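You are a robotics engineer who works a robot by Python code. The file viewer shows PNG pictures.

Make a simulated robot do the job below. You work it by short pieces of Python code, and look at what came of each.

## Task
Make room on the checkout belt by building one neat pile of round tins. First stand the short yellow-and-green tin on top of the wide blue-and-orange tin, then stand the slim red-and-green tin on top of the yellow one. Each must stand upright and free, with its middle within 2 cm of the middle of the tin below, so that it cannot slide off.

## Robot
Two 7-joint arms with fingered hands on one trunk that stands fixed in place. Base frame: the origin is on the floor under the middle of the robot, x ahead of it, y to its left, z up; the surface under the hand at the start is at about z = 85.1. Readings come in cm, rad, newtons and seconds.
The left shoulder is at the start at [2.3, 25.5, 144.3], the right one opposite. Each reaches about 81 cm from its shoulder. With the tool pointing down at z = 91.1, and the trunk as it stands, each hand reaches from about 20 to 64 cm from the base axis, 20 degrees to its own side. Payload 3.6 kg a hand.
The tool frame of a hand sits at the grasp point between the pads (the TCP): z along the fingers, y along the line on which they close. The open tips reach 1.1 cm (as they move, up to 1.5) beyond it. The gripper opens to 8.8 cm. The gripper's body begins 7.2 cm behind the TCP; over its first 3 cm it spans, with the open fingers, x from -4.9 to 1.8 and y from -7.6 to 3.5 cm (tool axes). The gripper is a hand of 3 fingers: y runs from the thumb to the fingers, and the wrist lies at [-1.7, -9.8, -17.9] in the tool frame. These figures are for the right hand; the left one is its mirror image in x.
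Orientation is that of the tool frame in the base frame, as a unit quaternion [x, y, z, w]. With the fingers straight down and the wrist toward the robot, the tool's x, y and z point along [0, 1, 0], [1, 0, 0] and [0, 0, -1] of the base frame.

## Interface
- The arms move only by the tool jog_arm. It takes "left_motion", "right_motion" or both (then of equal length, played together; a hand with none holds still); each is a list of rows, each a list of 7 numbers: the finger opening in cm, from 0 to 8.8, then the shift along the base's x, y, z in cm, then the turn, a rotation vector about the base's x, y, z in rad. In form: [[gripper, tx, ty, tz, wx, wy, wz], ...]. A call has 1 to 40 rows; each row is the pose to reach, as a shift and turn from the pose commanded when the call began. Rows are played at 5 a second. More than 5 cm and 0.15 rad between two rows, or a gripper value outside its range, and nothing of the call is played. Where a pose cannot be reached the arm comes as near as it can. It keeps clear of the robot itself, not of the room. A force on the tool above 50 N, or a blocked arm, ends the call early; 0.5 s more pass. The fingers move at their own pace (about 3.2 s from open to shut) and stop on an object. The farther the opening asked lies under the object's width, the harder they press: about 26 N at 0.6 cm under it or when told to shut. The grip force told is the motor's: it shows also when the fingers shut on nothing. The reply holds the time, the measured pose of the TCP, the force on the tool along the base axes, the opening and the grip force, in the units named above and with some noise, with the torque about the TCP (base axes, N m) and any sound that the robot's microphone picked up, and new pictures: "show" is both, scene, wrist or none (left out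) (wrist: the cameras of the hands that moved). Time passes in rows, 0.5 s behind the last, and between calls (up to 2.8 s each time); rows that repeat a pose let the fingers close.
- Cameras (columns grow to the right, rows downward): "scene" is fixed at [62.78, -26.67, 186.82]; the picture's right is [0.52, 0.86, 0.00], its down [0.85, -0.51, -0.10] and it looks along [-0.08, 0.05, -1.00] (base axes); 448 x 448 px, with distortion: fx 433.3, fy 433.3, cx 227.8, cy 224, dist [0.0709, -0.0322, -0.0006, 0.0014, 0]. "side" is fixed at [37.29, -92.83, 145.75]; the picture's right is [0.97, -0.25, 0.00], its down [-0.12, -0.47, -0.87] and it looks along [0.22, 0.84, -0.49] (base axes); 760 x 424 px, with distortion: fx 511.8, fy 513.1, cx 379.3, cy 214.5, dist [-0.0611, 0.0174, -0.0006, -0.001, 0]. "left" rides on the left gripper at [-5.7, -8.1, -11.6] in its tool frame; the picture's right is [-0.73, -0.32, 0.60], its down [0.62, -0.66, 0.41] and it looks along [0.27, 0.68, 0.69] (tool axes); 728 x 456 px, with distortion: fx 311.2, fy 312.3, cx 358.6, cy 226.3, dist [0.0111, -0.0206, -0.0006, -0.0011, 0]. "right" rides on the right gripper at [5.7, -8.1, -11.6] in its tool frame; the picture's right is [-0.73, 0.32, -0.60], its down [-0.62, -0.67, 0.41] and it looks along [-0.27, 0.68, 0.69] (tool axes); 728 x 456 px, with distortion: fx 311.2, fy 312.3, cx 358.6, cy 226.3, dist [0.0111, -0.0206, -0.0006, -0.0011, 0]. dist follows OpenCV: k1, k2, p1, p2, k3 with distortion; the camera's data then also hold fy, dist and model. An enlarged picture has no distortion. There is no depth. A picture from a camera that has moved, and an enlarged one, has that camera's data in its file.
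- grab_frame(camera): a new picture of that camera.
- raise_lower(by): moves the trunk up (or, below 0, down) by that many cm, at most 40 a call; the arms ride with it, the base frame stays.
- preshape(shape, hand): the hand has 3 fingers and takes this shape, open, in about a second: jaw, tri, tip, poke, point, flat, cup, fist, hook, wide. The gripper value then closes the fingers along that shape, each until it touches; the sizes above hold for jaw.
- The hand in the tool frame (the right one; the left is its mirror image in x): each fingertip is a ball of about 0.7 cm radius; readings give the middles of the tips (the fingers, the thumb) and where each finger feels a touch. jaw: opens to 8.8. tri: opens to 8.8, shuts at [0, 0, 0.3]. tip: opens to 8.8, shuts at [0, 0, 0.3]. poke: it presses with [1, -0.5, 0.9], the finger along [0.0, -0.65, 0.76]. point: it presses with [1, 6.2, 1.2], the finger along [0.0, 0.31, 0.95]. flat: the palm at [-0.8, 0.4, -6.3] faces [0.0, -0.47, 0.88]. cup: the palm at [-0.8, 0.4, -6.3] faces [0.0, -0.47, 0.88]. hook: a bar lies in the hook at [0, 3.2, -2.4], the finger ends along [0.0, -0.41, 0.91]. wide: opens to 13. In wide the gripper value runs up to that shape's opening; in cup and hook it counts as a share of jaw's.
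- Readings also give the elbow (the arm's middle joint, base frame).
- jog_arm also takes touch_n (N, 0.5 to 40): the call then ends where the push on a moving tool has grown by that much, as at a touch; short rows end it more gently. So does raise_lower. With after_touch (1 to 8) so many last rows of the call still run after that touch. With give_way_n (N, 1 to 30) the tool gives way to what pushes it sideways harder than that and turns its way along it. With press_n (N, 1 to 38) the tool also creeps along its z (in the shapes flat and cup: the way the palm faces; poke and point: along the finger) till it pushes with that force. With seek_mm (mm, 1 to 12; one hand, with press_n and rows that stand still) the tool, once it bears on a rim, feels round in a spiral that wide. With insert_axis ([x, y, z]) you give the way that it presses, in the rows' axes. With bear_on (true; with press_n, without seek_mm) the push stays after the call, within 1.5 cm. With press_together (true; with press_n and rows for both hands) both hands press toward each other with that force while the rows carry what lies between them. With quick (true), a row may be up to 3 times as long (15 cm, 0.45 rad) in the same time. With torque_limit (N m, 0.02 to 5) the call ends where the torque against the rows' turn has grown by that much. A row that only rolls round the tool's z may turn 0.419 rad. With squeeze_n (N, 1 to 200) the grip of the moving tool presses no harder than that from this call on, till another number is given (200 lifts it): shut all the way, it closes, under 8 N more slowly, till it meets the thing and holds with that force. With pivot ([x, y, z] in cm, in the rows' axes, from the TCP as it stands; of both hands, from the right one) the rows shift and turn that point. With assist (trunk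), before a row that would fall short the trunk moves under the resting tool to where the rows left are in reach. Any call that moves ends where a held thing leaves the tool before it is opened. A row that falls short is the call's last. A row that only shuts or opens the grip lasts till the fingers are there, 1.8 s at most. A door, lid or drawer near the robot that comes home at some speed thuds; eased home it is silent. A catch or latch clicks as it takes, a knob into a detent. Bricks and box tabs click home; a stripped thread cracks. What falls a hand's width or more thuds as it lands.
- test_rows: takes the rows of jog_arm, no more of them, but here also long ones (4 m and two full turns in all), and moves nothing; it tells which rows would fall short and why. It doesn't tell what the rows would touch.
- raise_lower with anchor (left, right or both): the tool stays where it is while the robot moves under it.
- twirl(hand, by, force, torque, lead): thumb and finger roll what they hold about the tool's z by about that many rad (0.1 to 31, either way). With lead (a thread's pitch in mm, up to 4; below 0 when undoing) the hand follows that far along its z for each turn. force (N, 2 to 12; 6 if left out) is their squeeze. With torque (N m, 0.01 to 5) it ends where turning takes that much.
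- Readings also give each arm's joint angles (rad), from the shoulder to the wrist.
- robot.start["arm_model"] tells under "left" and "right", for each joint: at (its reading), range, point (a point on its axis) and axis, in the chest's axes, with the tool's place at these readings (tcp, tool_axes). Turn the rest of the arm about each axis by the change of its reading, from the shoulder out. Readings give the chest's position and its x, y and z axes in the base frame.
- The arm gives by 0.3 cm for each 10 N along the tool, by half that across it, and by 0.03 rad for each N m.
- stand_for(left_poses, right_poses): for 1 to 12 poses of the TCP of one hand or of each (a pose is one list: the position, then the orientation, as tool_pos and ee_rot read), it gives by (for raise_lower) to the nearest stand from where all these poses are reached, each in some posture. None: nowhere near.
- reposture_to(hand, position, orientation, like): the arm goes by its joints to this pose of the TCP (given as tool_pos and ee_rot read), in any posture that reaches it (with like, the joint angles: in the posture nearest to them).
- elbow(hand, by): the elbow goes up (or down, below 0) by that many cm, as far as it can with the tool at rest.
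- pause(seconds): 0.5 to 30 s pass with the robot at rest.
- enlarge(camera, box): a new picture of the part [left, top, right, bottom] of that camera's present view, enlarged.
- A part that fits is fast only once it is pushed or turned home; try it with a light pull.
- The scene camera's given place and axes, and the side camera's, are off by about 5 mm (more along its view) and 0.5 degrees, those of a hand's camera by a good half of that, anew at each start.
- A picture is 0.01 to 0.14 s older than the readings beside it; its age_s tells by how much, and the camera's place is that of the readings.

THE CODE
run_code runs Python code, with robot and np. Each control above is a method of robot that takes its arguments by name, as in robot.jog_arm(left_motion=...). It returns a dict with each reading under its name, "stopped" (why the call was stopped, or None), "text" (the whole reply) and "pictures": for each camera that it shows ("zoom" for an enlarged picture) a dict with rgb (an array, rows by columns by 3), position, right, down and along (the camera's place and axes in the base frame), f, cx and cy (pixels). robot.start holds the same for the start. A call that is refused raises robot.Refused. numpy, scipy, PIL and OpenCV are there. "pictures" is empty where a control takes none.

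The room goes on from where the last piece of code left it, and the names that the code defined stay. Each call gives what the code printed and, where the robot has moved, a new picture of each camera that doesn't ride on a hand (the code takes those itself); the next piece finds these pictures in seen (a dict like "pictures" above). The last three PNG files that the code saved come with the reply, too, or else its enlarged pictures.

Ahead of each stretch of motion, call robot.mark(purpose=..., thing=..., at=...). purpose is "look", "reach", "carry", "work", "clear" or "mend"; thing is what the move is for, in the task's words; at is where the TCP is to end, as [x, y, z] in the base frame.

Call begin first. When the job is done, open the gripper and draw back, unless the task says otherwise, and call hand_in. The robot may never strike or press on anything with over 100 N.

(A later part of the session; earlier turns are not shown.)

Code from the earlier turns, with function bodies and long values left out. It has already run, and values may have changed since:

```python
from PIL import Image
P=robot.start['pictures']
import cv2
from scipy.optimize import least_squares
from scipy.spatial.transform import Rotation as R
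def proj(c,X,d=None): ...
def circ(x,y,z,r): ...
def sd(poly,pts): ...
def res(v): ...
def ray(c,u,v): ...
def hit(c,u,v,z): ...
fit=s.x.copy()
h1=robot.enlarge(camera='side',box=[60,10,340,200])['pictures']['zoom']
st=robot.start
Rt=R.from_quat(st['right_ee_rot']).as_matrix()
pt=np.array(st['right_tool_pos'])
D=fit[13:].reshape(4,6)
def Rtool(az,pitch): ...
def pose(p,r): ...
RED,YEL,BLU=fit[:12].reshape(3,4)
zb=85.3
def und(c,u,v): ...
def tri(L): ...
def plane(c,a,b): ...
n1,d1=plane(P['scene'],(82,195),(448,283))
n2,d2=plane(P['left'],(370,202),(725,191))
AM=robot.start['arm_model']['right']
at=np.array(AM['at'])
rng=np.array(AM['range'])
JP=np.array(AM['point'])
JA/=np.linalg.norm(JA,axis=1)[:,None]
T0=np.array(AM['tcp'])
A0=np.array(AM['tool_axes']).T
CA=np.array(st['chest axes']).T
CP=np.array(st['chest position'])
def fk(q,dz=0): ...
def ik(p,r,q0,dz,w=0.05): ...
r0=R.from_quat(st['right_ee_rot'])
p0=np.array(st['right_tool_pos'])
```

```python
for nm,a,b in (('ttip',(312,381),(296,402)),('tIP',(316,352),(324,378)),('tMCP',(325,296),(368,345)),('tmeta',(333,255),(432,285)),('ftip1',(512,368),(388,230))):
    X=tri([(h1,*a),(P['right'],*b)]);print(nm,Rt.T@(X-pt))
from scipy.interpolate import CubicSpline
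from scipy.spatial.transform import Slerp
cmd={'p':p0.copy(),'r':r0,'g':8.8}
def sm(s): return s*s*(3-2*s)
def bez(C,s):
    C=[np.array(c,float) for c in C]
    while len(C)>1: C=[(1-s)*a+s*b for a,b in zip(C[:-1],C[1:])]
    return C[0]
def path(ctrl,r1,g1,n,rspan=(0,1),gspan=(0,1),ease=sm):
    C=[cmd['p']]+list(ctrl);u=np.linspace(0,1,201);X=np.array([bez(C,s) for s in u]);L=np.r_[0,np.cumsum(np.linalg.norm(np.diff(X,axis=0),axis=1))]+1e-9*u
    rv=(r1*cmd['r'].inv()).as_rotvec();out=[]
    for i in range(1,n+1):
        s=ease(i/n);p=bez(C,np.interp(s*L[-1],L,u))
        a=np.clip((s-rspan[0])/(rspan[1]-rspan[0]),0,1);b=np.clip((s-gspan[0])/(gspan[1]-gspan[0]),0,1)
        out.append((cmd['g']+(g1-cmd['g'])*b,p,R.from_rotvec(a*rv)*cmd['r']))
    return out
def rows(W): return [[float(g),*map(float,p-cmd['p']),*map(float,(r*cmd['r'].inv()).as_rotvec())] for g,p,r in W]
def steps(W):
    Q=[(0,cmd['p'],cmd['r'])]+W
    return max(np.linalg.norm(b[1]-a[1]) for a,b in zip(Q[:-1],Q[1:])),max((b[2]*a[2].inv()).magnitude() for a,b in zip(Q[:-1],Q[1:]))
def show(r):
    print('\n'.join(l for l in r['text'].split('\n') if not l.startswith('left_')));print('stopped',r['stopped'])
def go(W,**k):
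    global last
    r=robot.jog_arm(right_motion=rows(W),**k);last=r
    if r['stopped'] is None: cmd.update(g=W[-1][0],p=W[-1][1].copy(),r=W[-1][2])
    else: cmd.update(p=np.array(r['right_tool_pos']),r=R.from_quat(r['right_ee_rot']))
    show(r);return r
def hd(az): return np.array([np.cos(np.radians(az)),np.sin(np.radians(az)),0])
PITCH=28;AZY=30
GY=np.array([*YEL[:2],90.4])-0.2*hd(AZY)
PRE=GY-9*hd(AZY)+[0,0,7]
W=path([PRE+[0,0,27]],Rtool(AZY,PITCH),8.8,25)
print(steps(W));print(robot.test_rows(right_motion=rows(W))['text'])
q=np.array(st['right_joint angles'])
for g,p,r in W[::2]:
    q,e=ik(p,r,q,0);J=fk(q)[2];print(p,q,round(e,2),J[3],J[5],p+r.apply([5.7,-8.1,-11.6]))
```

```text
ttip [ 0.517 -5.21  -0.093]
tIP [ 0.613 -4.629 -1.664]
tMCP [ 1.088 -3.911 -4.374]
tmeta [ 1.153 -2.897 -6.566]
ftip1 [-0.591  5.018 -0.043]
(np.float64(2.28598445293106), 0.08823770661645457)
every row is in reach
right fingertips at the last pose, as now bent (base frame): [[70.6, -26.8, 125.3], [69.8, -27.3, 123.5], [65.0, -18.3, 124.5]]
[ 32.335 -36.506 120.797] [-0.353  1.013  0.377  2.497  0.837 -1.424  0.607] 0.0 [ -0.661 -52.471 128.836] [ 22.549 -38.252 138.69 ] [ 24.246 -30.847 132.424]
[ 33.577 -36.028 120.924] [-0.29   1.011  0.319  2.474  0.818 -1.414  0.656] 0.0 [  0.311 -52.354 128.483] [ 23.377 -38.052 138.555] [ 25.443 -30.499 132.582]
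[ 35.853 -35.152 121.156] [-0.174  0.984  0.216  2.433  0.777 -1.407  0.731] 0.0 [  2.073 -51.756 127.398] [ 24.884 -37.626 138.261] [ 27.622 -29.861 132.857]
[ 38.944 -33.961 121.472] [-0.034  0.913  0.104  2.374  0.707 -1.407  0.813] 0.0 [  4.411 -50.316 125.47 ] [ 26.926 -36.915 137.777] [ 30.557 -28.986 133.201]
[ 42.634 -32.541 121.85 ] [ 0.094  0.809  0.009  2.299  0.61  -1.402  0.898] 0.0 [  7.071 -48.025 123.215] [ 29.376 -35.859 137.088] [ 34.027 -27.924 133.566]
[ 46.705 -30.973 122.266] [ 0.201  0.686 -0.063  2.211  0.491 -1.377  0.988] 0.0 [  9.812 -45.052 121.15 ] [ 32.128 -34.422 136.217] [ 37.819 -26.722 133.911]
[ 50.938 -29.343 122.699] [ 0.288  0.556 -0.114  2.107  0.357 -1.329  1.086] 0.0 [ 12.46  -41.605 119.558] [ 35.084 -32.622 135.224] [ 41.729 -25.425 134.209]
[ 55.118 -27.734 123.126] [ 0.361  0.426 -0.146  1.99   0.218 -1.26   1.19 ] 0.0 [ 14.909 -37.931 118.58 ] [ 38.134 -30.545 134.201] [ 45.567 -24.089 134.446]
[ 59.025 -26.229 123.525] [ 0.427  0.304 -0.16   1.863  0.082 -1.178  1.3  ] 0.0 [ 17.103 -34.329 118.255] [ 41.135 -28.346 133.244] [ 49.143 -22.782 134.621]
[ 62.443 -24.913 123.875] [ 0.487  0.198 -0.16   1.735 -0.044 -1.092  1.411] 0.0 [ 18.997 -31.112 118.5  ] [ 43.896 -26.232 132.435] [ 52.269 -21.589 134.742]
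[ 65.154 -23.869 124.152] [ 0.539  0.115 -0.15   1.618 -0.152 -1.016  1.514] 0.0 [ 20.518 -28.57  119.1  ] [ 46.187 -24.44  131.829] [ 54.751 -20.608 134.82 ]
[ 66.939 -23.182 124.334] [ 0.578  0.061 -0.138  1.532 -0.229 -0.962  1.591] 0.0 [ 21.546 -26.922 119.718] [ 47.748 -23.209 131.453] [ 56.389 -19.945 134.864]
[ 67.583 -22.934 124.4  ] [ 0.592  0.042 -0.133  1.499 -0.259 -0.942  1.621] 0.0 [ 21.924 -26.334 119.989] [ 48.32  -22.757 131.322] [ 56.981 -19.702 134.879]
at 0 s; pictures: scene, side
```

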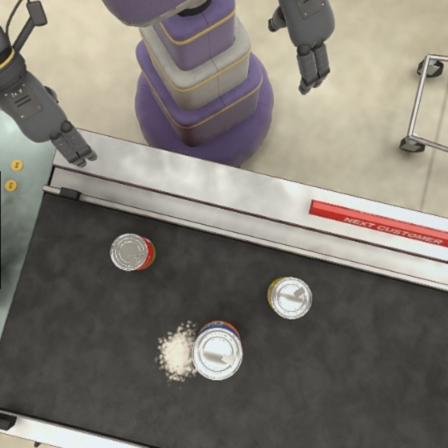

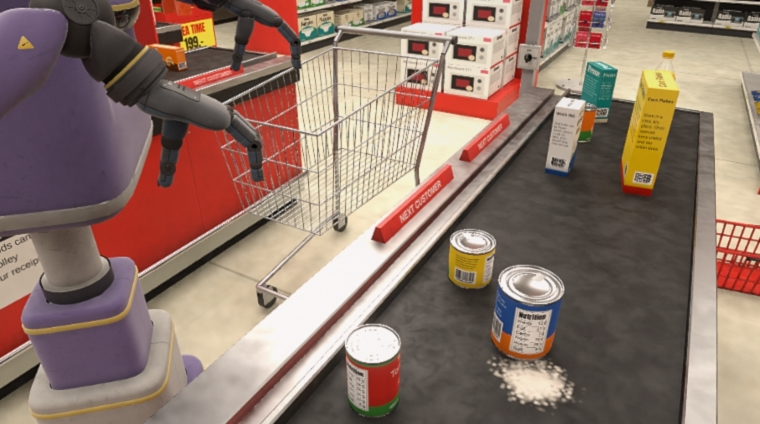

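```python
robot.mark(purpose='reach',thing='short yellow-and-green tin',at=[float(v) for v in GY])
r=robot.preshape(shape='wide',hand='right');show(r)
cmd['g']=13.0
W=path([PRE+[0,0,27]],Rtool(AZY,PITCH),13.0,17);print(steps(W))
r=go(W,show='wrist');wa=r['pictures']['right'];Image.fromarray(wa['rgb']).save('w.png')
```

```text
time: 0.9
right_tool_pos: [32.12, -36.6, 120.73]
right_ee_rot: [0.707, 0.707, -0.001, -0.002]
right_force: [-0.1, -0.1, -0.7]
right_torque: [-0.01, 0.0, 0.0]
right_gripper_width: 12.91
right_finger_force: 0.1
right_shape: wide
right_fingertips: [[1.0, 7.18, -1.1], [-1.02, 7.23, -1.16], [-0.18, -7.06, -1.16]]
right_joint angles: [-0.365, 1.012, 0.389, 2.513, 0.838, -1.433, 0.607]
right_elbow: [-0.76, -52.46, 128.91]
trunk travel left (down, up): [-58.5, 17.2]
chest position: [0.56, -0.14, 144.34]
chest axes: [[1.0, 0.0, -0.0094], [0.0, 1.0, 0.0012], [0.0094, -0.0012, 1.0]]
stopped None
(np.float64(3.3596562176235216), 0.12968082931741257)
time: 5.4
right_tool_pos: [67.34, -22.64, 124.44]
right_ee_rot: [0.83, 0.219, 0.496, -0.133]
right_force: [-0.4, 0.0, 0.1]
right_torque: [-0.04, -0.03, -0.02]
right_gripper_width: 12.99
right_finger_force: 0.1
right_shape: wide
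right_fingertips: [[1.0, 7.18, -1.1], [-1.02, 7.23, -1.16], [0.0, -7.25, -1.29]]
right_joint angles: [0.627, 0.206, -0.339, 1.529, -0.204, -1.014, 1.841]
right_elbow: [22.33, -30.8, 121.0]
right joints allow a turn about the tool's z of: [2.618, -6.109]
trunk travel left (down, up): [-58.5, 17.2]
chest position: [0.65, -0.14, 144.17]
chest axes: [[0.9999, 0.0, -0.0103], [0.0, 1.0, 0.0005], [0.0103, -0.0005, 0.9999]]
stopped None
at 5 s; pictures: scene, side, w.png
```

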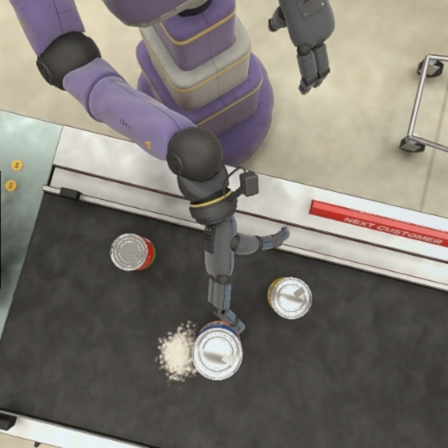

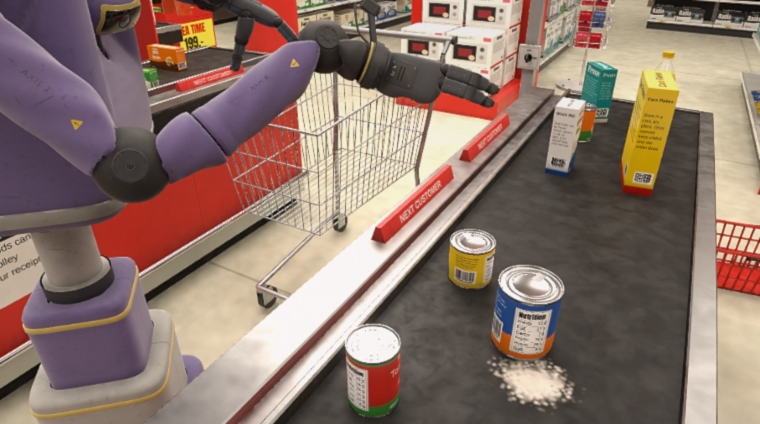

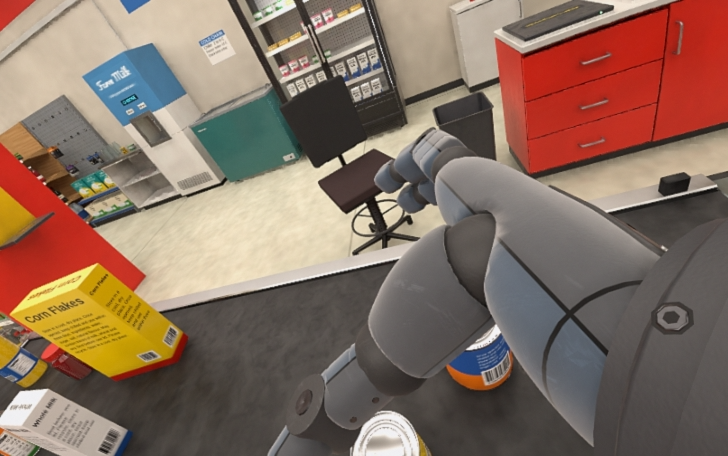

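```python
r=robot.raise_lower(by=-26);print(r['text']);print(r['stopped']);last=r
wb=robot.grab_frame(camera='right')['pictures']['right'];Image.fromarray(wb['rgb']).save('w.png')
```

```text
time: 9.2
left_tool_pos: [41.32, -2.44, 99.47]
left_ee_rot: [0.707, 0.707, 0.0, -0.001]
left_force: [-0.4, 0.4, -0.9]
left_torque: [0.05, -0.01, -0.01]
left_gripper_width: 8.76
left_finger_force: 0.1
left_shape: jaw
left_fingertips: [[-1.04, 5.13, 0.33], [0.99, 5.09, 0.35], [-0.01, -5.07, 0.09]]
left_joint angles: [1.328, 0.113, -1.3, 2.054, 0.651, -2.023, 1.569]
left_elbow: [36.0, 26.18, 108.1]
right_tool_pos: [67.39, -22.65, 98.7]
right_ee_rot: [0.83, 0.22, 0.496, -0.133]
right_force: [0.3, -0.3, 0.0]
right_torque: [0.02, -0.01, 0.0]
right_gripper_width: 12.99
right_finger_force: 0.0
right_shape: wide
right_fingertips: [[1.0, 7.18, -1.1], [-1.02, 7.23, -1.16], [0.0, -7.25, -1.29]]
right_joint angles: [0.576, -0.213, 0.103, 1.728, -0.314, -0.976, 1.286]
right_elbow: [22.64, -19.05, 92.17]
trunk travel left (down, up): [-32.5, 43.2]
chest position: [4.7, -0.04, 118.27]
chest axes: [[0.9935, 0.0, -0.1138], [0.0, 1.0, 0.0002], [0.1138, -0.0002, 0.9935]]
None
at 9 s; pictures: scene, side, w.png
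```

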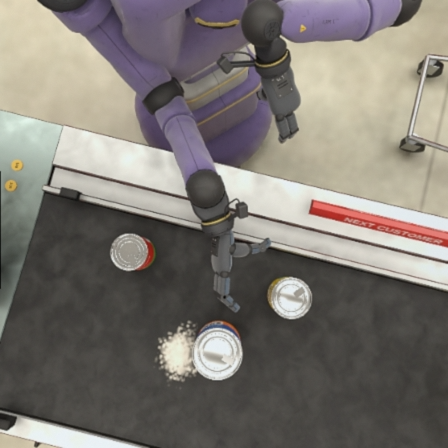

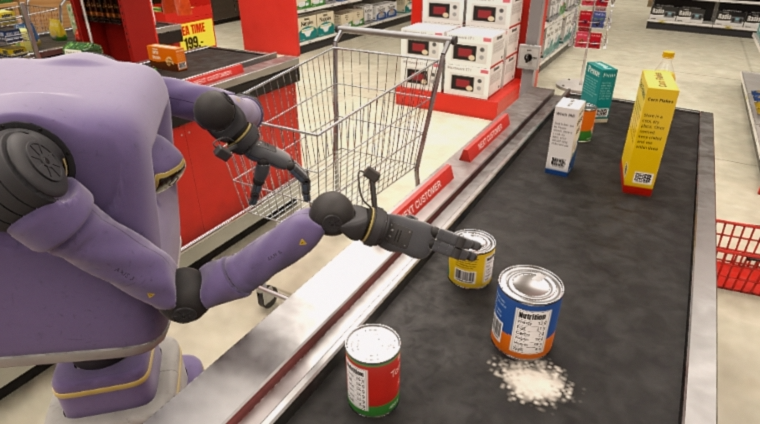

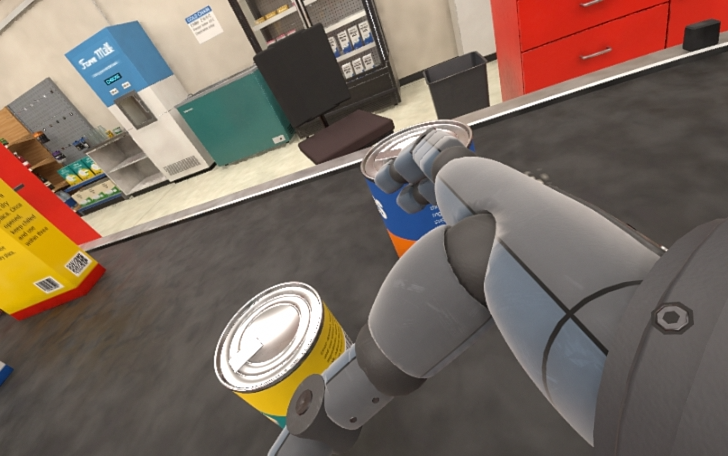

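```python
CA=np.array(last['chest axes']).T;CP=np.array(last['chest position'])
def overlay(c,cyls,name,d=None,sc=1):
    im=cv2.resize(c['rgb'],None,fx=sc,fy=sc,interpolation=cv2.INTER_CUBIC)
    for x,y,rr,z0,z1_ in cyls:
        for z in (z0,z1_):
            for p in proj(c,circ(x,y,z,rr),d)[::10]: cv2.circle(im,(int(round((p[0]+.5)*sc-.5)),int(round((p[1]+.5)*sc-.5))),1,(255,0,255),-1)
    Image.fromarray(im).save(name)
zb=fit[12]
CY=[(*T[:3],zb,zb+T[3]) for T in (RED,YEL,BLU)]
wy=robot.enlarge(camera='right',box=[180,270,400,420])['pictures']['zoom']
wbz=robot.enlarge(camera='right',box=[330,105,520,225])['pictures']['zoom']
overlay(wy,CY,'a.png');overlay(wbz,CY,'b.png')
```

```text
at 9 s; pictures: a.png, b.png
```

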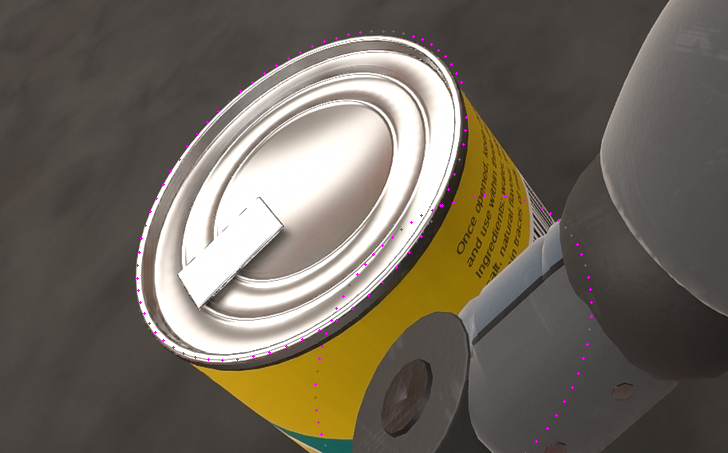

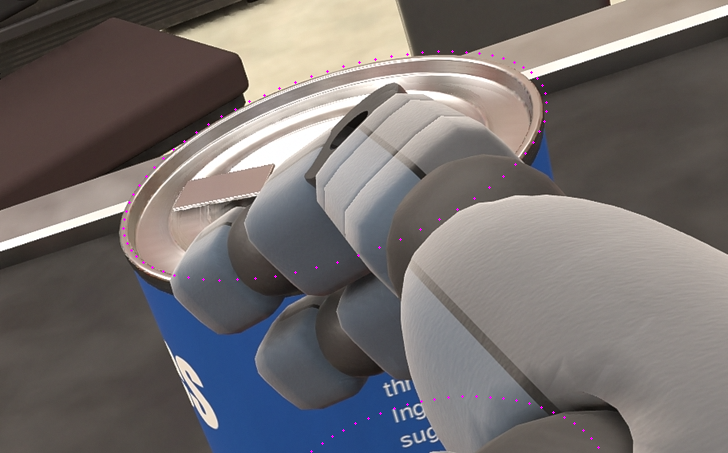

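```python
cmd.update(p=np.array(last['right_tool_pos']),r=R.from_quat(last['right_ee_rot']))
GY=np.array([*YEL[:2],90.5])-0.25*hd(AZY)
W=path([GY-4*hd(AZY)+[0,0,2],GY],Rtool(AZY,PITCH),12.0,10,gspan=(0.6,1))
print(steps(W));t=robot.test_rows(right_motion=rows(W))['text'];print(t)
q,e=ik(GY,Rtool(AZY,PITCH),np.array(last['right_joint angles']),0);print(q,e,fk(q)[2][3:6])
if t.startswith('every row'):
    r=go(W,show='wrist');wc=r['pictures']['right'];overlay(wc,CY,'a.png')
    if r['stopped'] is None and np.linalg.norm(np.array(r['right_tool_pos'])-GY)<0.4 and np.linalg.norm(r['right_force'])<3:
        W=[(g,cmd['p'],cmd['r']) for g in (7.6,7.6,7.6)]
        r=go(W,show='wrist');wd=r['pictures']['right'];overlay(wd,CY,'b.png')
```

```text
(np.float64(1.8125868104463094), 0.0009189424694717273)
every row is in reach
right fingertips at the last pose, as now bent (base frame): [[78.6, -25.0, 91.7], [77.8, -25.5, 90.0], [70.8, -12.9, 90.9]]
[ 0.765 -0.242  0.16   1.096 -0.565 -0.559  1.553] 0.000302646828778258 [[ 27.173 -18.31   95.766]
 [ 36.729 -17.74   94.421]
 [ 56.072 -18.282  97.422]]
time: 11.4
right_tool_pos: [75.37, -18.55, 90.44]
right_ee_rot: [0.827, 0.224, 0.499, -0.131]
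right_force: [0.5, -0.1, -0.6]
right_torque: [-0.02, 0.01, -0.03]
right_gripper_width: 12.0
right_finger_force: 0.1
right_shape: wide
right_fingertips: [[0.96, 6.59, -0.59], [-1.04, 6.66, -0.57], [0.02, -6.6, -0.84]]
right_joint angles: [0.777, 0.031, -0.314, 1.119, -0.452, -0.71, 1.977]
right_elbow: [28.0, -25.24, 95.09]
right joints allow a turn about the tool's z of: [1.745, -0.698]
trunk travel left (down, up): [-32.5, 43.2]
chest position: [4.85, 0.03, 118.24]
chest axes: [[0.9934, 0.0, -0.1146], [0.0, 1.0, 0.0003], [0.1146, -0.0003, 0.9934]]
stopped None
Traceback (most recent call last):
  File "code15", line 8, in <module>
    r=go(W,show='wrist');wc=r['pictures']['right'];overlay(wc,CY,'a.png')
                                                   ~~~~~~~^^^^^^^^^^^^^^^
  File "code14", line 7, in overlay
    for p in proj(c,circ(x,y,z,rr),d)[::10]: cv2.circle(im,(int(round((p[0]+.5)*sc-.5)),int(round((p[1]+.5)*sc-.5))),1,(255,0,255),-1)
                                             ~~~~~~~~~~^^^^^^^^^^^^^^^^^^^^^^^^^^^^^^^^^^^^^^^^^^^^^^^^^^^^^^^^^^^^^^^^^^^^^^^^^^^^^^^
cv2.error: OpenCV(4.12.0) :-1: error: (-5:Bad argument) in function 'circle'
> Overload resolution failed:
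>  - Can't parse 'center'. Sequence item with index 0 has a wrong type
>  - Can't parse 'center'. Sequence item with index 0 has a wrong type
at 11 s; pictures: scene, side
```

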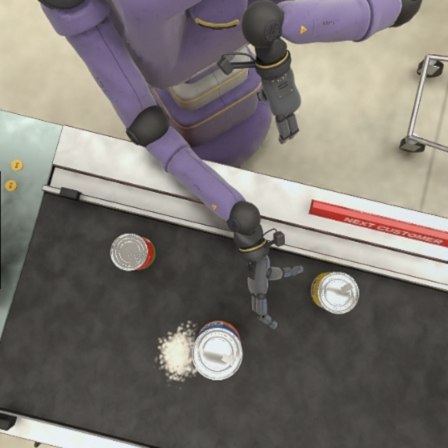

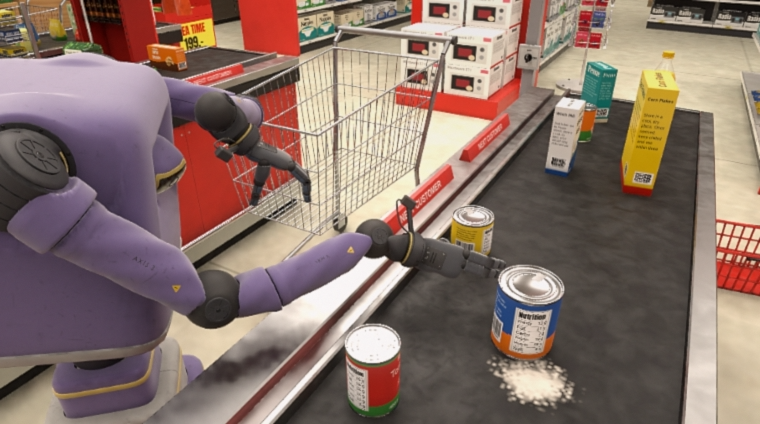

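```python
def overlay(c,cyls,name,d=None,sc=1):
    im=cv2.resize(c['rgb'],None,fx=sc,fy=sc,interpolation=cv2.INTER_CUBIC)
    for x,y,rr,z0,z1_ in cyls:
        for z in (z0,z1_):
            X=circ(x,y,z,rr)[::10];V=X-c['position'];ok=(V@c['along'])/np.linalg.norm(V,axis=1)>0.5
            if not ok.any(): continue
            for p in proj(c,X[ok],d): cv2.circle(im,(int(round((p[0]+.5)*sc-.5)),int(round((p[1]+.5)*sc-.5))),1,(255,0,255),-1)
    Image.fromarray(im).save(name)
y1=robot.enlarge(camera='scene',box=[300,257,370,327])['pictures']['zoom']
y2=robot.enlarge(camera='side',box=[432,195,512,275])['pictures']['zoom']
y3=robot.grab_frame(camera='right')['pictures']['right']
Image.fromarray(y1['rgb']).save('a.png');Image.fromarray(y2['rgb']).save('b.png');overlay(y3,CY,'c.png')
```

```text
at 11 s; pictures: a.png, b.png, c.png
```

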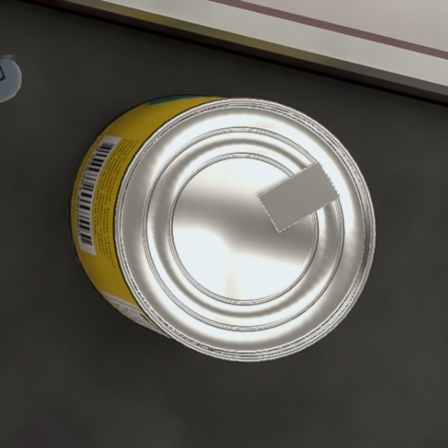

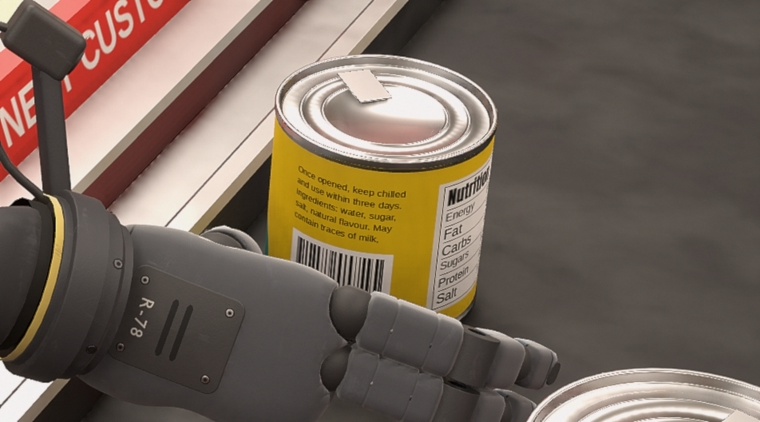

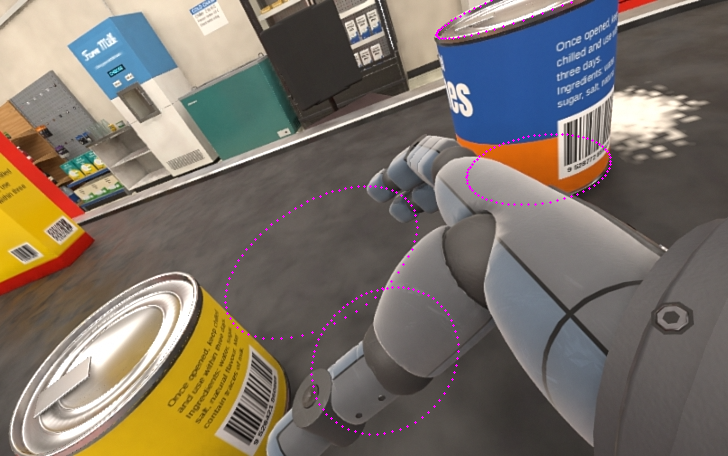

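```python
def fitc(O,x0,free=(0,1,2,3)):
    # O: (cam,d,pts); x0=[x,y,ztop,r]
    x0=np.array(x0,float);free=list(free)
    def f(v):
        x=x0.copy();x[free]=v
        return np.concatenate([sd(proj(c,circ(*x),d),pts)*np.linalg.norm(x[:3]-c['position'])/c['f'] for c,d,pts in O])
    s=least_squares(f,x0[free]);x=x0.copy();x[free]=s.x;return x,np.abs(s.fun).max()
O1=(y1,D[0],[(114,230),(245,98),(376,229),(246,361.5),(338,136),(338,323)])
O2=(y2,D[1],[(275,102),(382,55),(497,121),(400,164)])
O3=(y3,None,[(178,271),(201,292),(9,435),(80,322),(150,385),(100,432)])
for O in ([O1],[O2],[O3],[O1,O2,O3]): print(fitc(O,[80,-9,zb+YEL[3],YEL[2]],(0,1)))
xx,_=fitc([O1,O2,O3],[80,-9,zb+YEL[3],YEL[2]],(0,1,2));print(xx,_)
Y2=xx[:2].copy()
Image.fromarray(wc['rgb']).save('a.png')
print(np.abs(wc['rgb'].astype(float)-y3['rgb']).mean())
for az in (35,40,45):
    G=np.array([*Y2,90.5])-0.25*hd(az)
    q,e=ik(G,Rtool(az,PITCH),np.array(last['right_joint angles']),0);print(az,q,e,fk(q)[2][3:6])
    print(robot.test_rows(right_motion=rows([(12,G,Rtool(az,PITCH))]))['text'])
```

```text
(array([79.676, -9.261, 93.596,  4.319]), np.float64(0.05206501965237383))
(array([79.654, -9.276, 93.596,  4.319]), np.float64(0.018465894275399852))
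(array([79.605, -9.314, 93.596,  4.319]), np.float64(0.17858887428978107))
(array([79.648, -9.287, 93.596,  4.319]), np.float64(0.15943014570414357))
[79.652 -9.284 93.591  4.319] 0.16406092038006223
5.8651185254803675
35 [ 1.073 -0.157 -0.376  0.527 -0.683 -0.502  2.267] 0.0006387013777114767 [[ 33.097 -19.396 102.835]
 [ 41.76  -17.154  99.178]
 [ 60.243 -10.929  97.424]]
every row is in reach
right fingertips at the last pose, as now bent (base frame): [[83.3, -15.0, 91.5], [82.5, -15.5, 89.7], [75.1, -4.5, 90.7]]
40 [ 1.057 -0.13  -0.349  0.562 -0.52  -0.429  2.06 ] 0.00042722286605454817 [[ 32.996 -20.325 102.337]
 [ 41.772 -18.291  98.831]
 [ 60.461 -12.615  97.423]]
every row is in reach
right fingertips at the last pose, as now bent (base frame): [[83.7, -14.6, 91.5], [83.0, -15.2, 89.7], [74.7, -5.0, 90.7]]
45 [ 1.065 -0.088 -0.394  0.563 -0.282 -0.366  1.862] 0.0003824016934486813 [[ 33.238 -21.483 102.422]
 [ 42.075 -19.726  98.919]
 [ 60.824 -14.274  97.423]]
every row is in reach
right fingertips at the last pose, as now bent (base frame): [[84.2, -14.3, 91.5], [83.5, -14.9, 89.7], [74.4, -5.4, 90.7]]
at 11 s; pictures: scene, side, a.png
```

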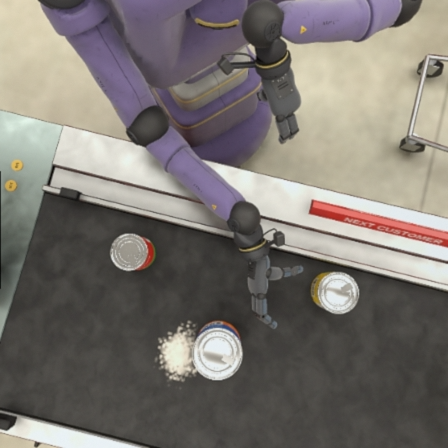

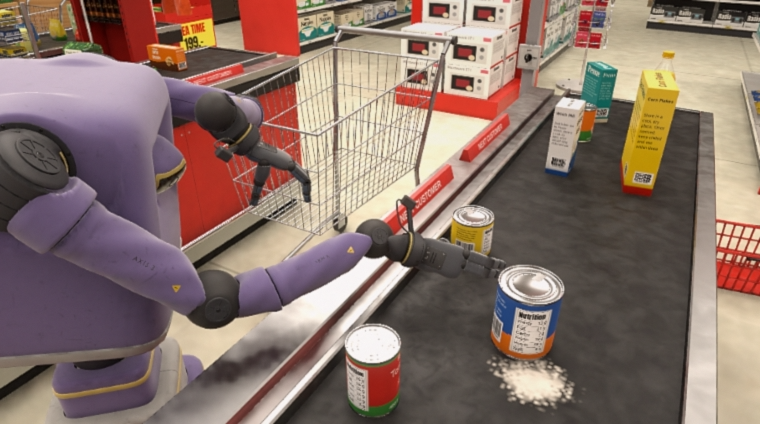

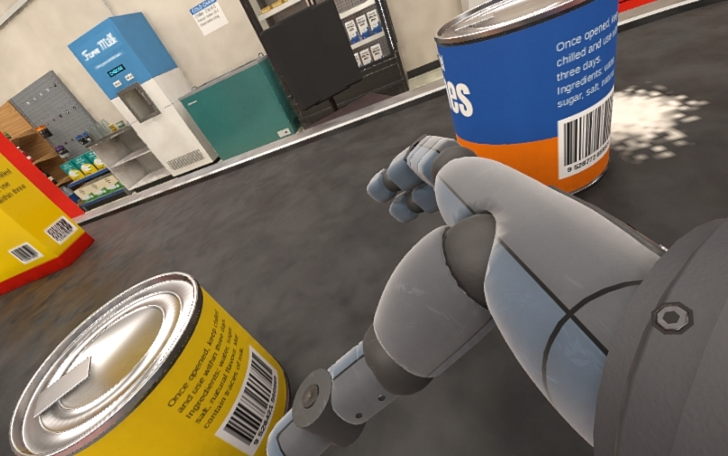

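```python
def corr(c,d):
    c=dict(c);Rm=R.from_rotvec(d[3:]).as_matrix()
    for k in ('right','down','along'): c[k]=Rm@c[k]
    c['position']=c['position']+d[:3];return c
k1=robot.enlarge(camera='scene',box=[290,205,370,285])['pictures']['zoom']
k2=robot.enlarge(camera='side',box=[410,160,490,220])['pictures']['zoom']
k3=robot.grab_frame(camera='left')['pictures']['left']
Image.fromarray(k1['rgb']).save('a.png');Image.fromarray(k2['rgb']).save('b.png');Image.fromarray(k3['rgb']).save('c.png')
```

```text
at 11 s; pictures: a.png, b.png, c.png
```

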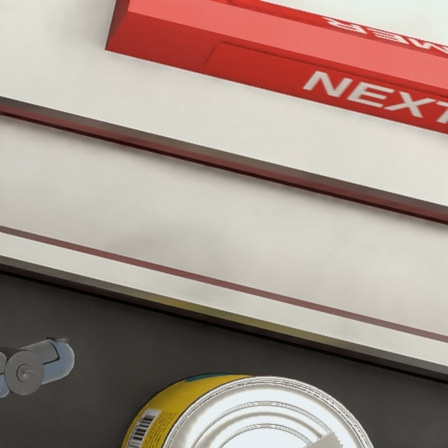

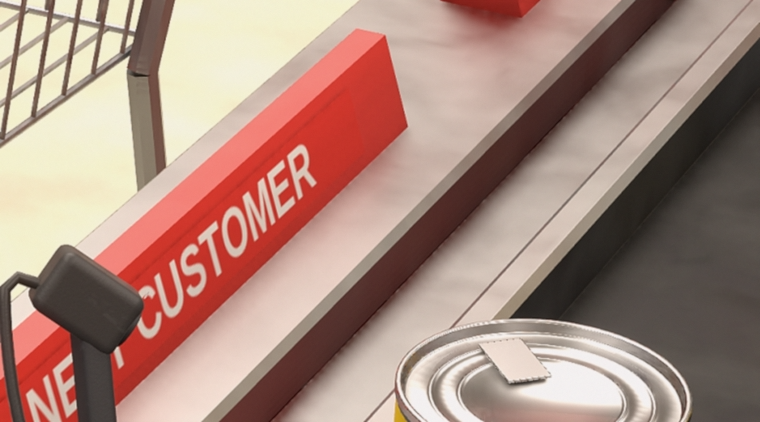

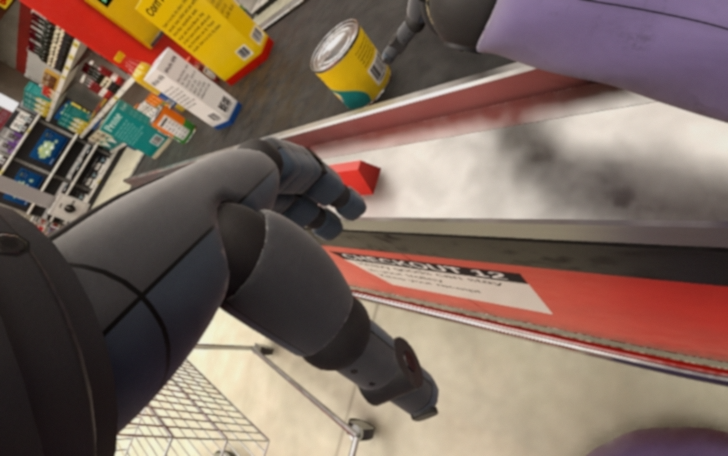

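```python
def isect(A,B,xs=(45,60,75)):
    (n1,d1),(n2,d2)=A,B
    return [np.r_[x,np.linalg.solve(np.array([n1[1:],n2[1:]]),[d1-n1[0]*x,d2-n2[0]*x])] for x in xs]
K1=corr(k1,D[0]);K2=corr(k2,D[1])
print('inner top',isect(plane(K1,(0,254),(448,366)),plane(K2,(495,315),(760,6))))
print('outer top',isect(plane(K1,(0,232),(448,342)),plane(K2,(455,324),(752,0))))
print('outer top/left',isect(plane(K1,(0,232),(448,342)),plane(k3,(300,134),(525,71))))
print('ledge',isect(plane(K1,(0,96),(448,205)),plane(K2,(200,420),(622,0))))
AZ2=38
GY=np.array([*Y2,90.9])-0.25*hd(AZ2)
W=path([np.array([75.6,-12.3,91.8]),GY],Rtool(AZ2,PITCH),11.6,10,rspan=(0.2,1),gspan=(0.6,1))
print(steps(W));print(robot.test_rows(right_motion=rows(W))['text'])
H=np.array([[0,-6.6,-.8],[.5,-5.9,-2.2],[1,-4.6,-4.6],[1,6.6,-.6],[-1,6.6,-.6]]);HR=np.array([.8,.9,1.2,.7,.7])
for g,p,r in W:
    X=p+r.apply(H);print(p,np.linalg.norm(X[:,:2]-Y2,axis=1)-HR-YEL[2],X[0])
```

```text
inner top [array([ 45.   , -34.307,  85.628]), array([ 60.   , -19.416,  86.377]), array([75.   , -4.525, 87.125])]
outer top [array([ 45.   , -33.453,  87.674]), array([ 60.   , -18.362,  87.63 ]), array([75.   , -3.271, 87.586])]
outer top/left [array([ 45.   , -33.436,  87.527]), array([ 60.   , -18.334,  87.38 ]), array([75.   , -3.232, 87.233])]
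ledge [array([ 45.   , -25.599,  86.585]), array([ 60.   , -10.45 ,  86.411]), array([75.   ,  4.698, 86.237])]
(np.float64(1.530940748910416), 0.02583087292951607)
every row is in reach
right fingertips at the last pose, as now bent (base frame): [[83.5, -14.8, 91.9], [82.8, -15.4, 90.1], [74.9, -4.8, 91.1]]
[ 75.348 -18.175  90.559] [ 3.823  4.668  6.284  9.657 10.204] [ 71.437 -12.813  90.935]
[ 75.408 -17.406  90.711] [3.491 4.277 5.814 8.885 9.432] [ 71.496 -12.043  91.086]
[ 75.559 -16.274  90.909] [3.067 3.747 5.142 7.735 8.281] [ 71.632 -10.922  91.284]
[ 75.856 -14.911  91.1  ] [2.738 3.25  4.413 6.274 6.818] [71.804 -9.655 91.476]
[ 76.348 -13.468  91.232] [2.435 2.733 3.594 4.736 5.259] [72.161 -8.317 91.607]
[ 77.036 -12.101  91.267] [2.163 2.224 2.731 3.342 3.81 ] [72.717 -7.06  91.642]
[ 77.849 -10.956  91.201] [1.924 1.751 1.89  2.32  2.691] [73.412 -6.019 91.576]
[ 78.639 -10.118  91.073] [1.728 1.358 1.165 1.778 2.028] [74.106 -5.269 91.449]
[79.228 -9.611 90.952] [1.597 1.093 0.662 1.608 1.757] [74.632 -4.823 91.327]
[79.455 -9.438 90.9  ] [1.55  0.998 0.475 1.589 1.699] [74.835 -4.672 91.276]
at 11 s; pictures: scene, side
```

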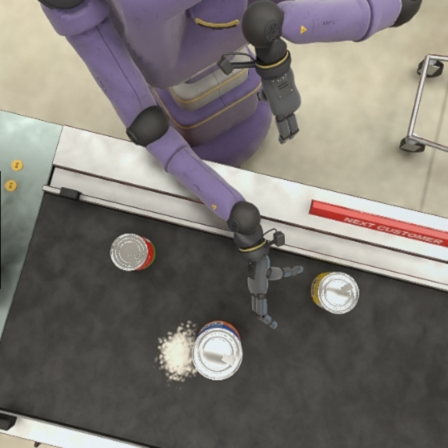

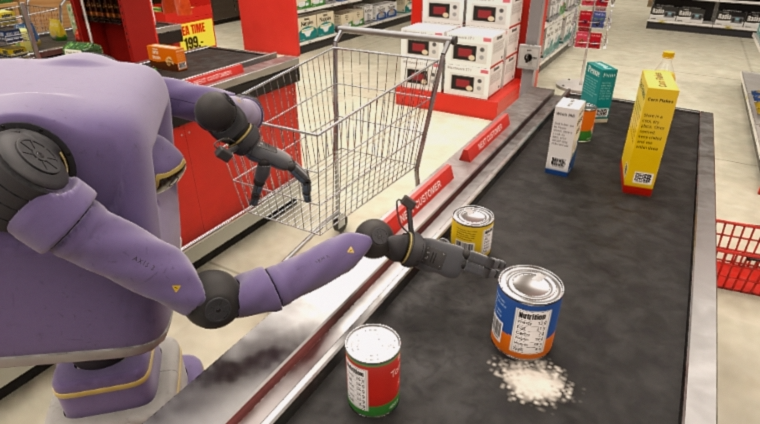

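```python
GY=np.array([*Y2,90.6])-0.25*hd(AZ2)
robot.mark(purpose='reach',thing='short yellow-and-green tin',at=[float(v) for v in GY])
W=path([np.array([75.8,-12.5,90.9]),GY],Rtool(AZ2,PITCH),11.6,9,rspan=(0.2,1),gspan=(0.6,1))
r=go(W,show='wrist');wc=r['pictures']['right']
CY[1]=(*Y2,YEL[2],zb,zb+YEL[3]);overlay(wc,CY,'a.png')
```

```text
time: 14.0
right_tool_pos: [79.44, -9.44, 90.47]
right_ee_rot: [0.81, 0.279, 0.488, -0.167]
right_force: [-0.1, -0.1, 0.3]
right_torque: [0.02, -0.02, -0.01]
right_gripper_width: 11.66
right_finger_force: 0.1
right_shape: wide
right_fingertips: [[0.99, 6.54, -0.5], [-1.07, 6.57, -0.45], [0.03, -6.64, -0.68]]
right_joint angles: [1.089, -0.054, -0.679, 0.595, -0.428, -0.525, 2.318]
right_elbow: [33.17, -21.85, 102.74]
right joints allow a turn about the tool's z of: [0.524, -0.349]
trunk travel left (down, up): [-32.5, 43.2]
chest position: [4.8, -0.05, 118.3]
chest axes: [[0.9935, 0.0, -0.1141], [0.0, 1.0, 0.0001], [0.1141, -0.0001, 0.9935]]
stopped None
at 14 s; pictures: scene, side, a.png
```

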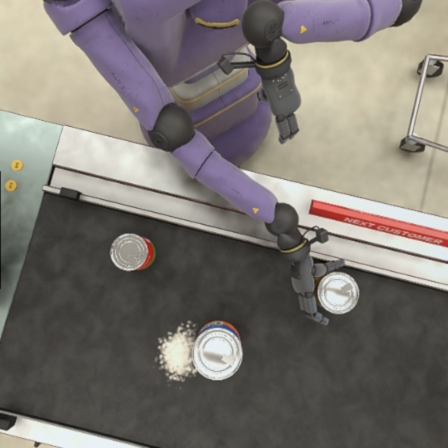

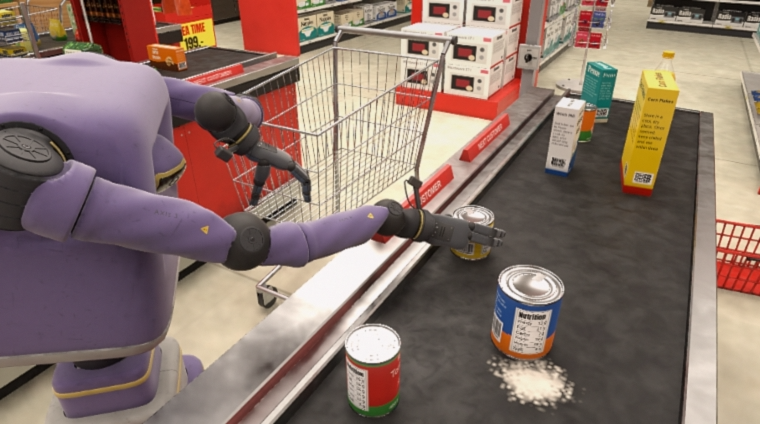

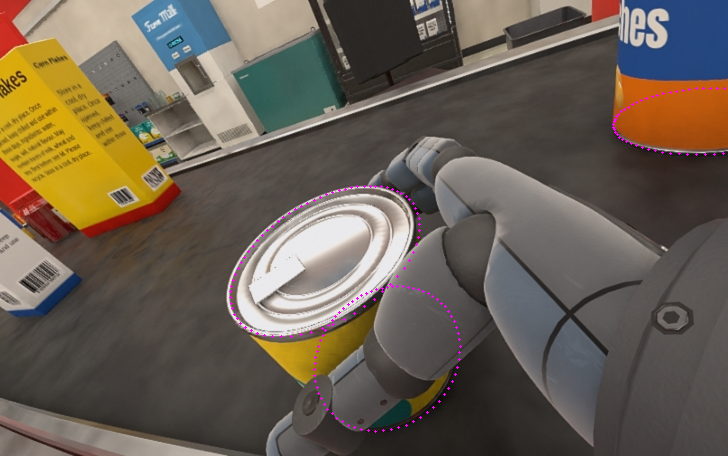

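```python
W=[(g,cmd['p'],cmd['r']) for g in (7.6,7.6)]
r=go(W,show='wrist');wd=r['pictures']['right'];overlay(wd,CY,'a.png')
g1=robot.enlarge(camera='scene',box=[285,245,375,335])['pictures']['zoom'];overlay(g1,CY,'b.png',D[0],2)
g2=robot.enlarge(camera='side',box=[432,195,512,275])['pictures']['zoom'];overlay(g2,CY,'c.png',D[1])
```

```text
time: 15.7
right_tool_pos: [79.33, -9.51, 90.53]
right_ee_rot: [0.81, 0.28, 0.489, -0.165]
right_force: [-1.9, -0.2, 0.9]
right_mean force: [-0.82, 0.05, 0.14]
right_torque: [-0.03, -0.1, 0.0]
right_gripper_width: 7.93
right_finger_force: 14.7
right_shape: wide
right_fingertips: [[0.97, 4.63, 0.48], [-0.99, 4.67, 0.32], [-0.12, -4.86, 0.24]]
right_touch: [[0.88, 4.23, 0.15], [-0.97, 4.13, 0.5], [0.27, -3.93, -1.38]]
right_joint angles: [1.084, -0.051, -0.679, 0.609, -0.426, -0.531, 2.313]
right_elbow: [33.37, -21.81, 102.56]
right joints allow a turn about the tool's z of: [0.524, -0.349]
trunk travel left (down, up): [-32.5, 43.2]
chest position: [4.76, -0.05, 118.31]
chest axes: [[0.9935, 0.0, -0.1137], [0.0, 1.0, 0.0001], [0.1137, -0.0002, 0.9935]]
stopped None
at 16 s; pictures: scene, side, a.png, b.png, c.png
```

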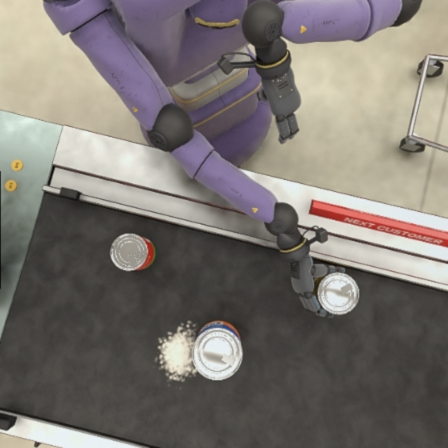

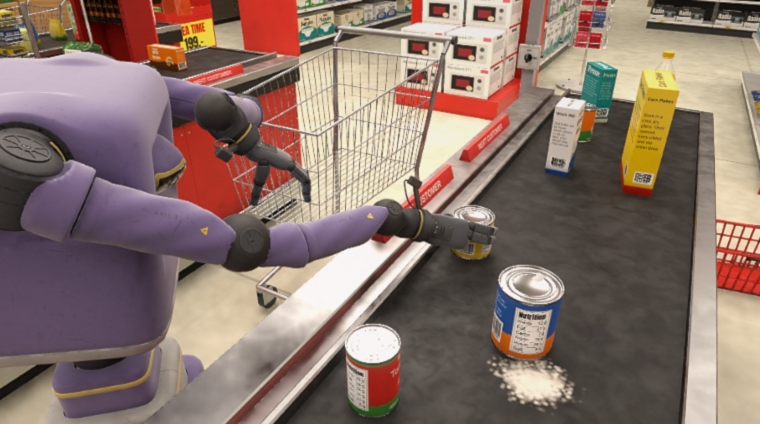

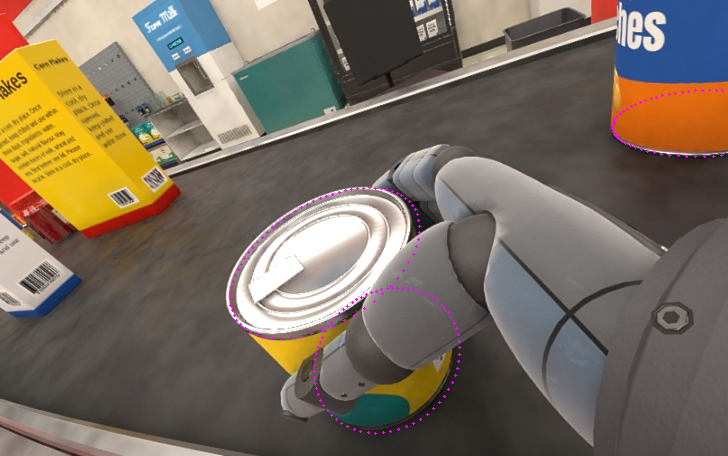

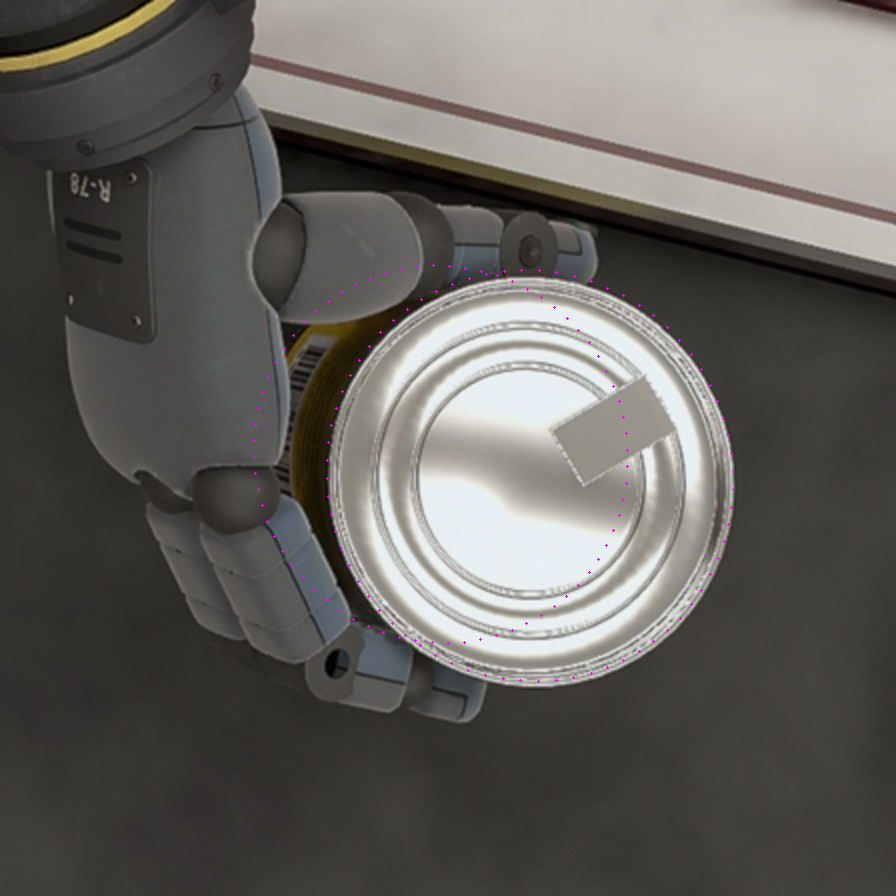

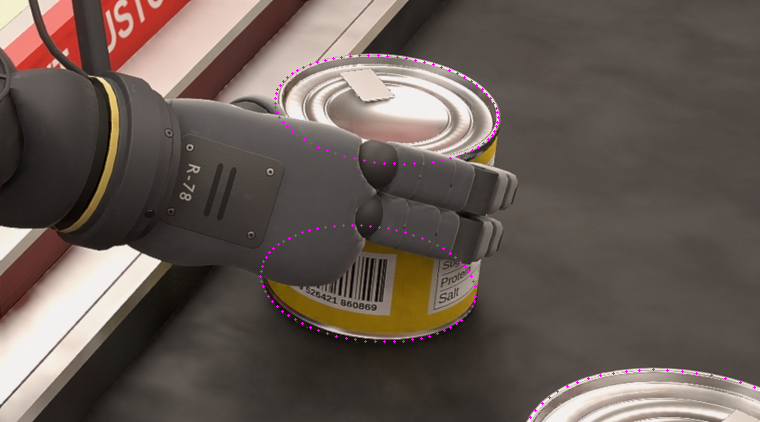

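```python
zpickY=last['right_tool_pos'][2]
AZB=22
PY=np.array([*BLU[:2],zpickY+BLU[3]])-0.45*hd(AZB)
robot.mark(purpose='carry',thing='short yellow-and-green tin',at=[float(v) for v in PY])
c0=cmd['p']
W=path([c0+[-0.3,0,12],np.array([77.8,-20,108.5]),PY+[0,1,6],PY+[0,0,2.2]],Rtool(AZB,PITCH),7.3,20,rspan=(0.15,0.95))
W=[(7.3,p,r) for g,p,r in W]
for g,p,r in W: print(p,round(np.linalg.norm(p[:2]-BLU[:2])-9.4,1),round(p[2]-PY[2],1))
print(steps(W));t=robot.test_rows(right_motion=rows(W))['text'];print(t)
if t.startswith('every row'):
    r=go(W,show='wrist');we=r['pictures']['right']
    tp=np.array(r['right_tool_pos']);yc=tp+0.45*hd(AZB);z0=zb+tp[2]-zpickY
    CY[1]=(*yc[:2],YEL[2],z0,z0+YEL[3]);overlay(we,CY,'a.png')
    g1=robot.enlarge(camera='scene',box=[170,305,270,405])['pictures']['zoom'];overlay(g1,CY,'b.png',D[0],2)
    g2=robot.enlarge(camera='side',box=[460,190,610,370])['pictures']['zoom'];overlay(g2,CY,'c.png',D[1],2)
```

```text
[79.448 -9.44  90.872] 18.5 -11.2
[79.425 -9.469 91.649] 18.5 -10.4
[79.381 -9.588 92.871] 18.3 -9.2
[79.307 -9.895 94.462] 18.0 -7.6
[ 79.194 -10.502  96.32 ] 17.4 -5.8
[ 79.034 -11.518  98.308] 16.4 -3.8
[ 78.827 -12.997 100.267] 14.9 -1.8
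[ 78.581 -14.917 102.051] 13.0 -0.0
[ 78.308 -17.19  103.566] 10.7 1.5
[ 78.023 -19.703 104.773] 8.1 2.7
[ 77.738 -22.342 105.672] 5.5 3.6
[ 77.461 -25.006 106.281] 2.8 4.2
[ 77.201 -27.605 106.623] 0.2 4.5
[ 76.964 -30.057 106.721] -2.3 4.6
[ 76.757 -32.284 106.598] -4.5 4.5
[ 76.585 -34.209 106.274] -6.4 4.2
[ 76.456 -35.743 105.771] -7.9 3.7
[ 76.376 -36.786 105.135] -8.8 3.1
[ 76.347 -37.269 104.532] -9.0 2.5
[ 76.345 -37.364 104.277] -9.0 2.2
(np.float64(2.8026239841063942), 0.026092672317315217)
every row is in reach
right fingertips at the last pose, as now bent (base frame): [[78.9, -41.5, 104.8], [78.1, -41.9, 103.1], [74.7, -32.9, 103.9]]
time: 20.8
right_tool_pos: [76.39, -37.34, 104.13]
right_ee_rot: [0.841, 0.166, 0.505, -0.099]
right_force: [-0.4, -0.1, -3.9]
right_torque: [-0.01, 0.02, 0.01]
right_gripper_width: 8.57
right_finger_force: 25.9
right_shape: wide
right_fingertips: [[1.04, 4.56, 0.4], [-0.99, 4.58, 0.43], [-0.01, -4.87, 0.18]]
right_touch: [[0.9, 4.21, 0.04], [-0.88, 4.18, 0.54], [0.14, -3.8, -1.53]]
right_joint angles: [1.016, 0.518, -0.492, 1.26, 0.079, -0.935, 1.946]
right_elbow: [29.64, -39.89, 102.89]
right joints allow a turn about the tool's z of: [1.396, -1.92]
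trunk travel left (down, up): [-32.5, 43.2]
chest position: [4.73, -0.14, 118.41]
chest axes: [[0.9934, 0.0001, -0.1143], [0.0, 1.0, 0.001], [0.1143, -0.001, 0.9934]]
stopped None
at 21 s; pictures: scene, side, a.png, b.png, c.png
```

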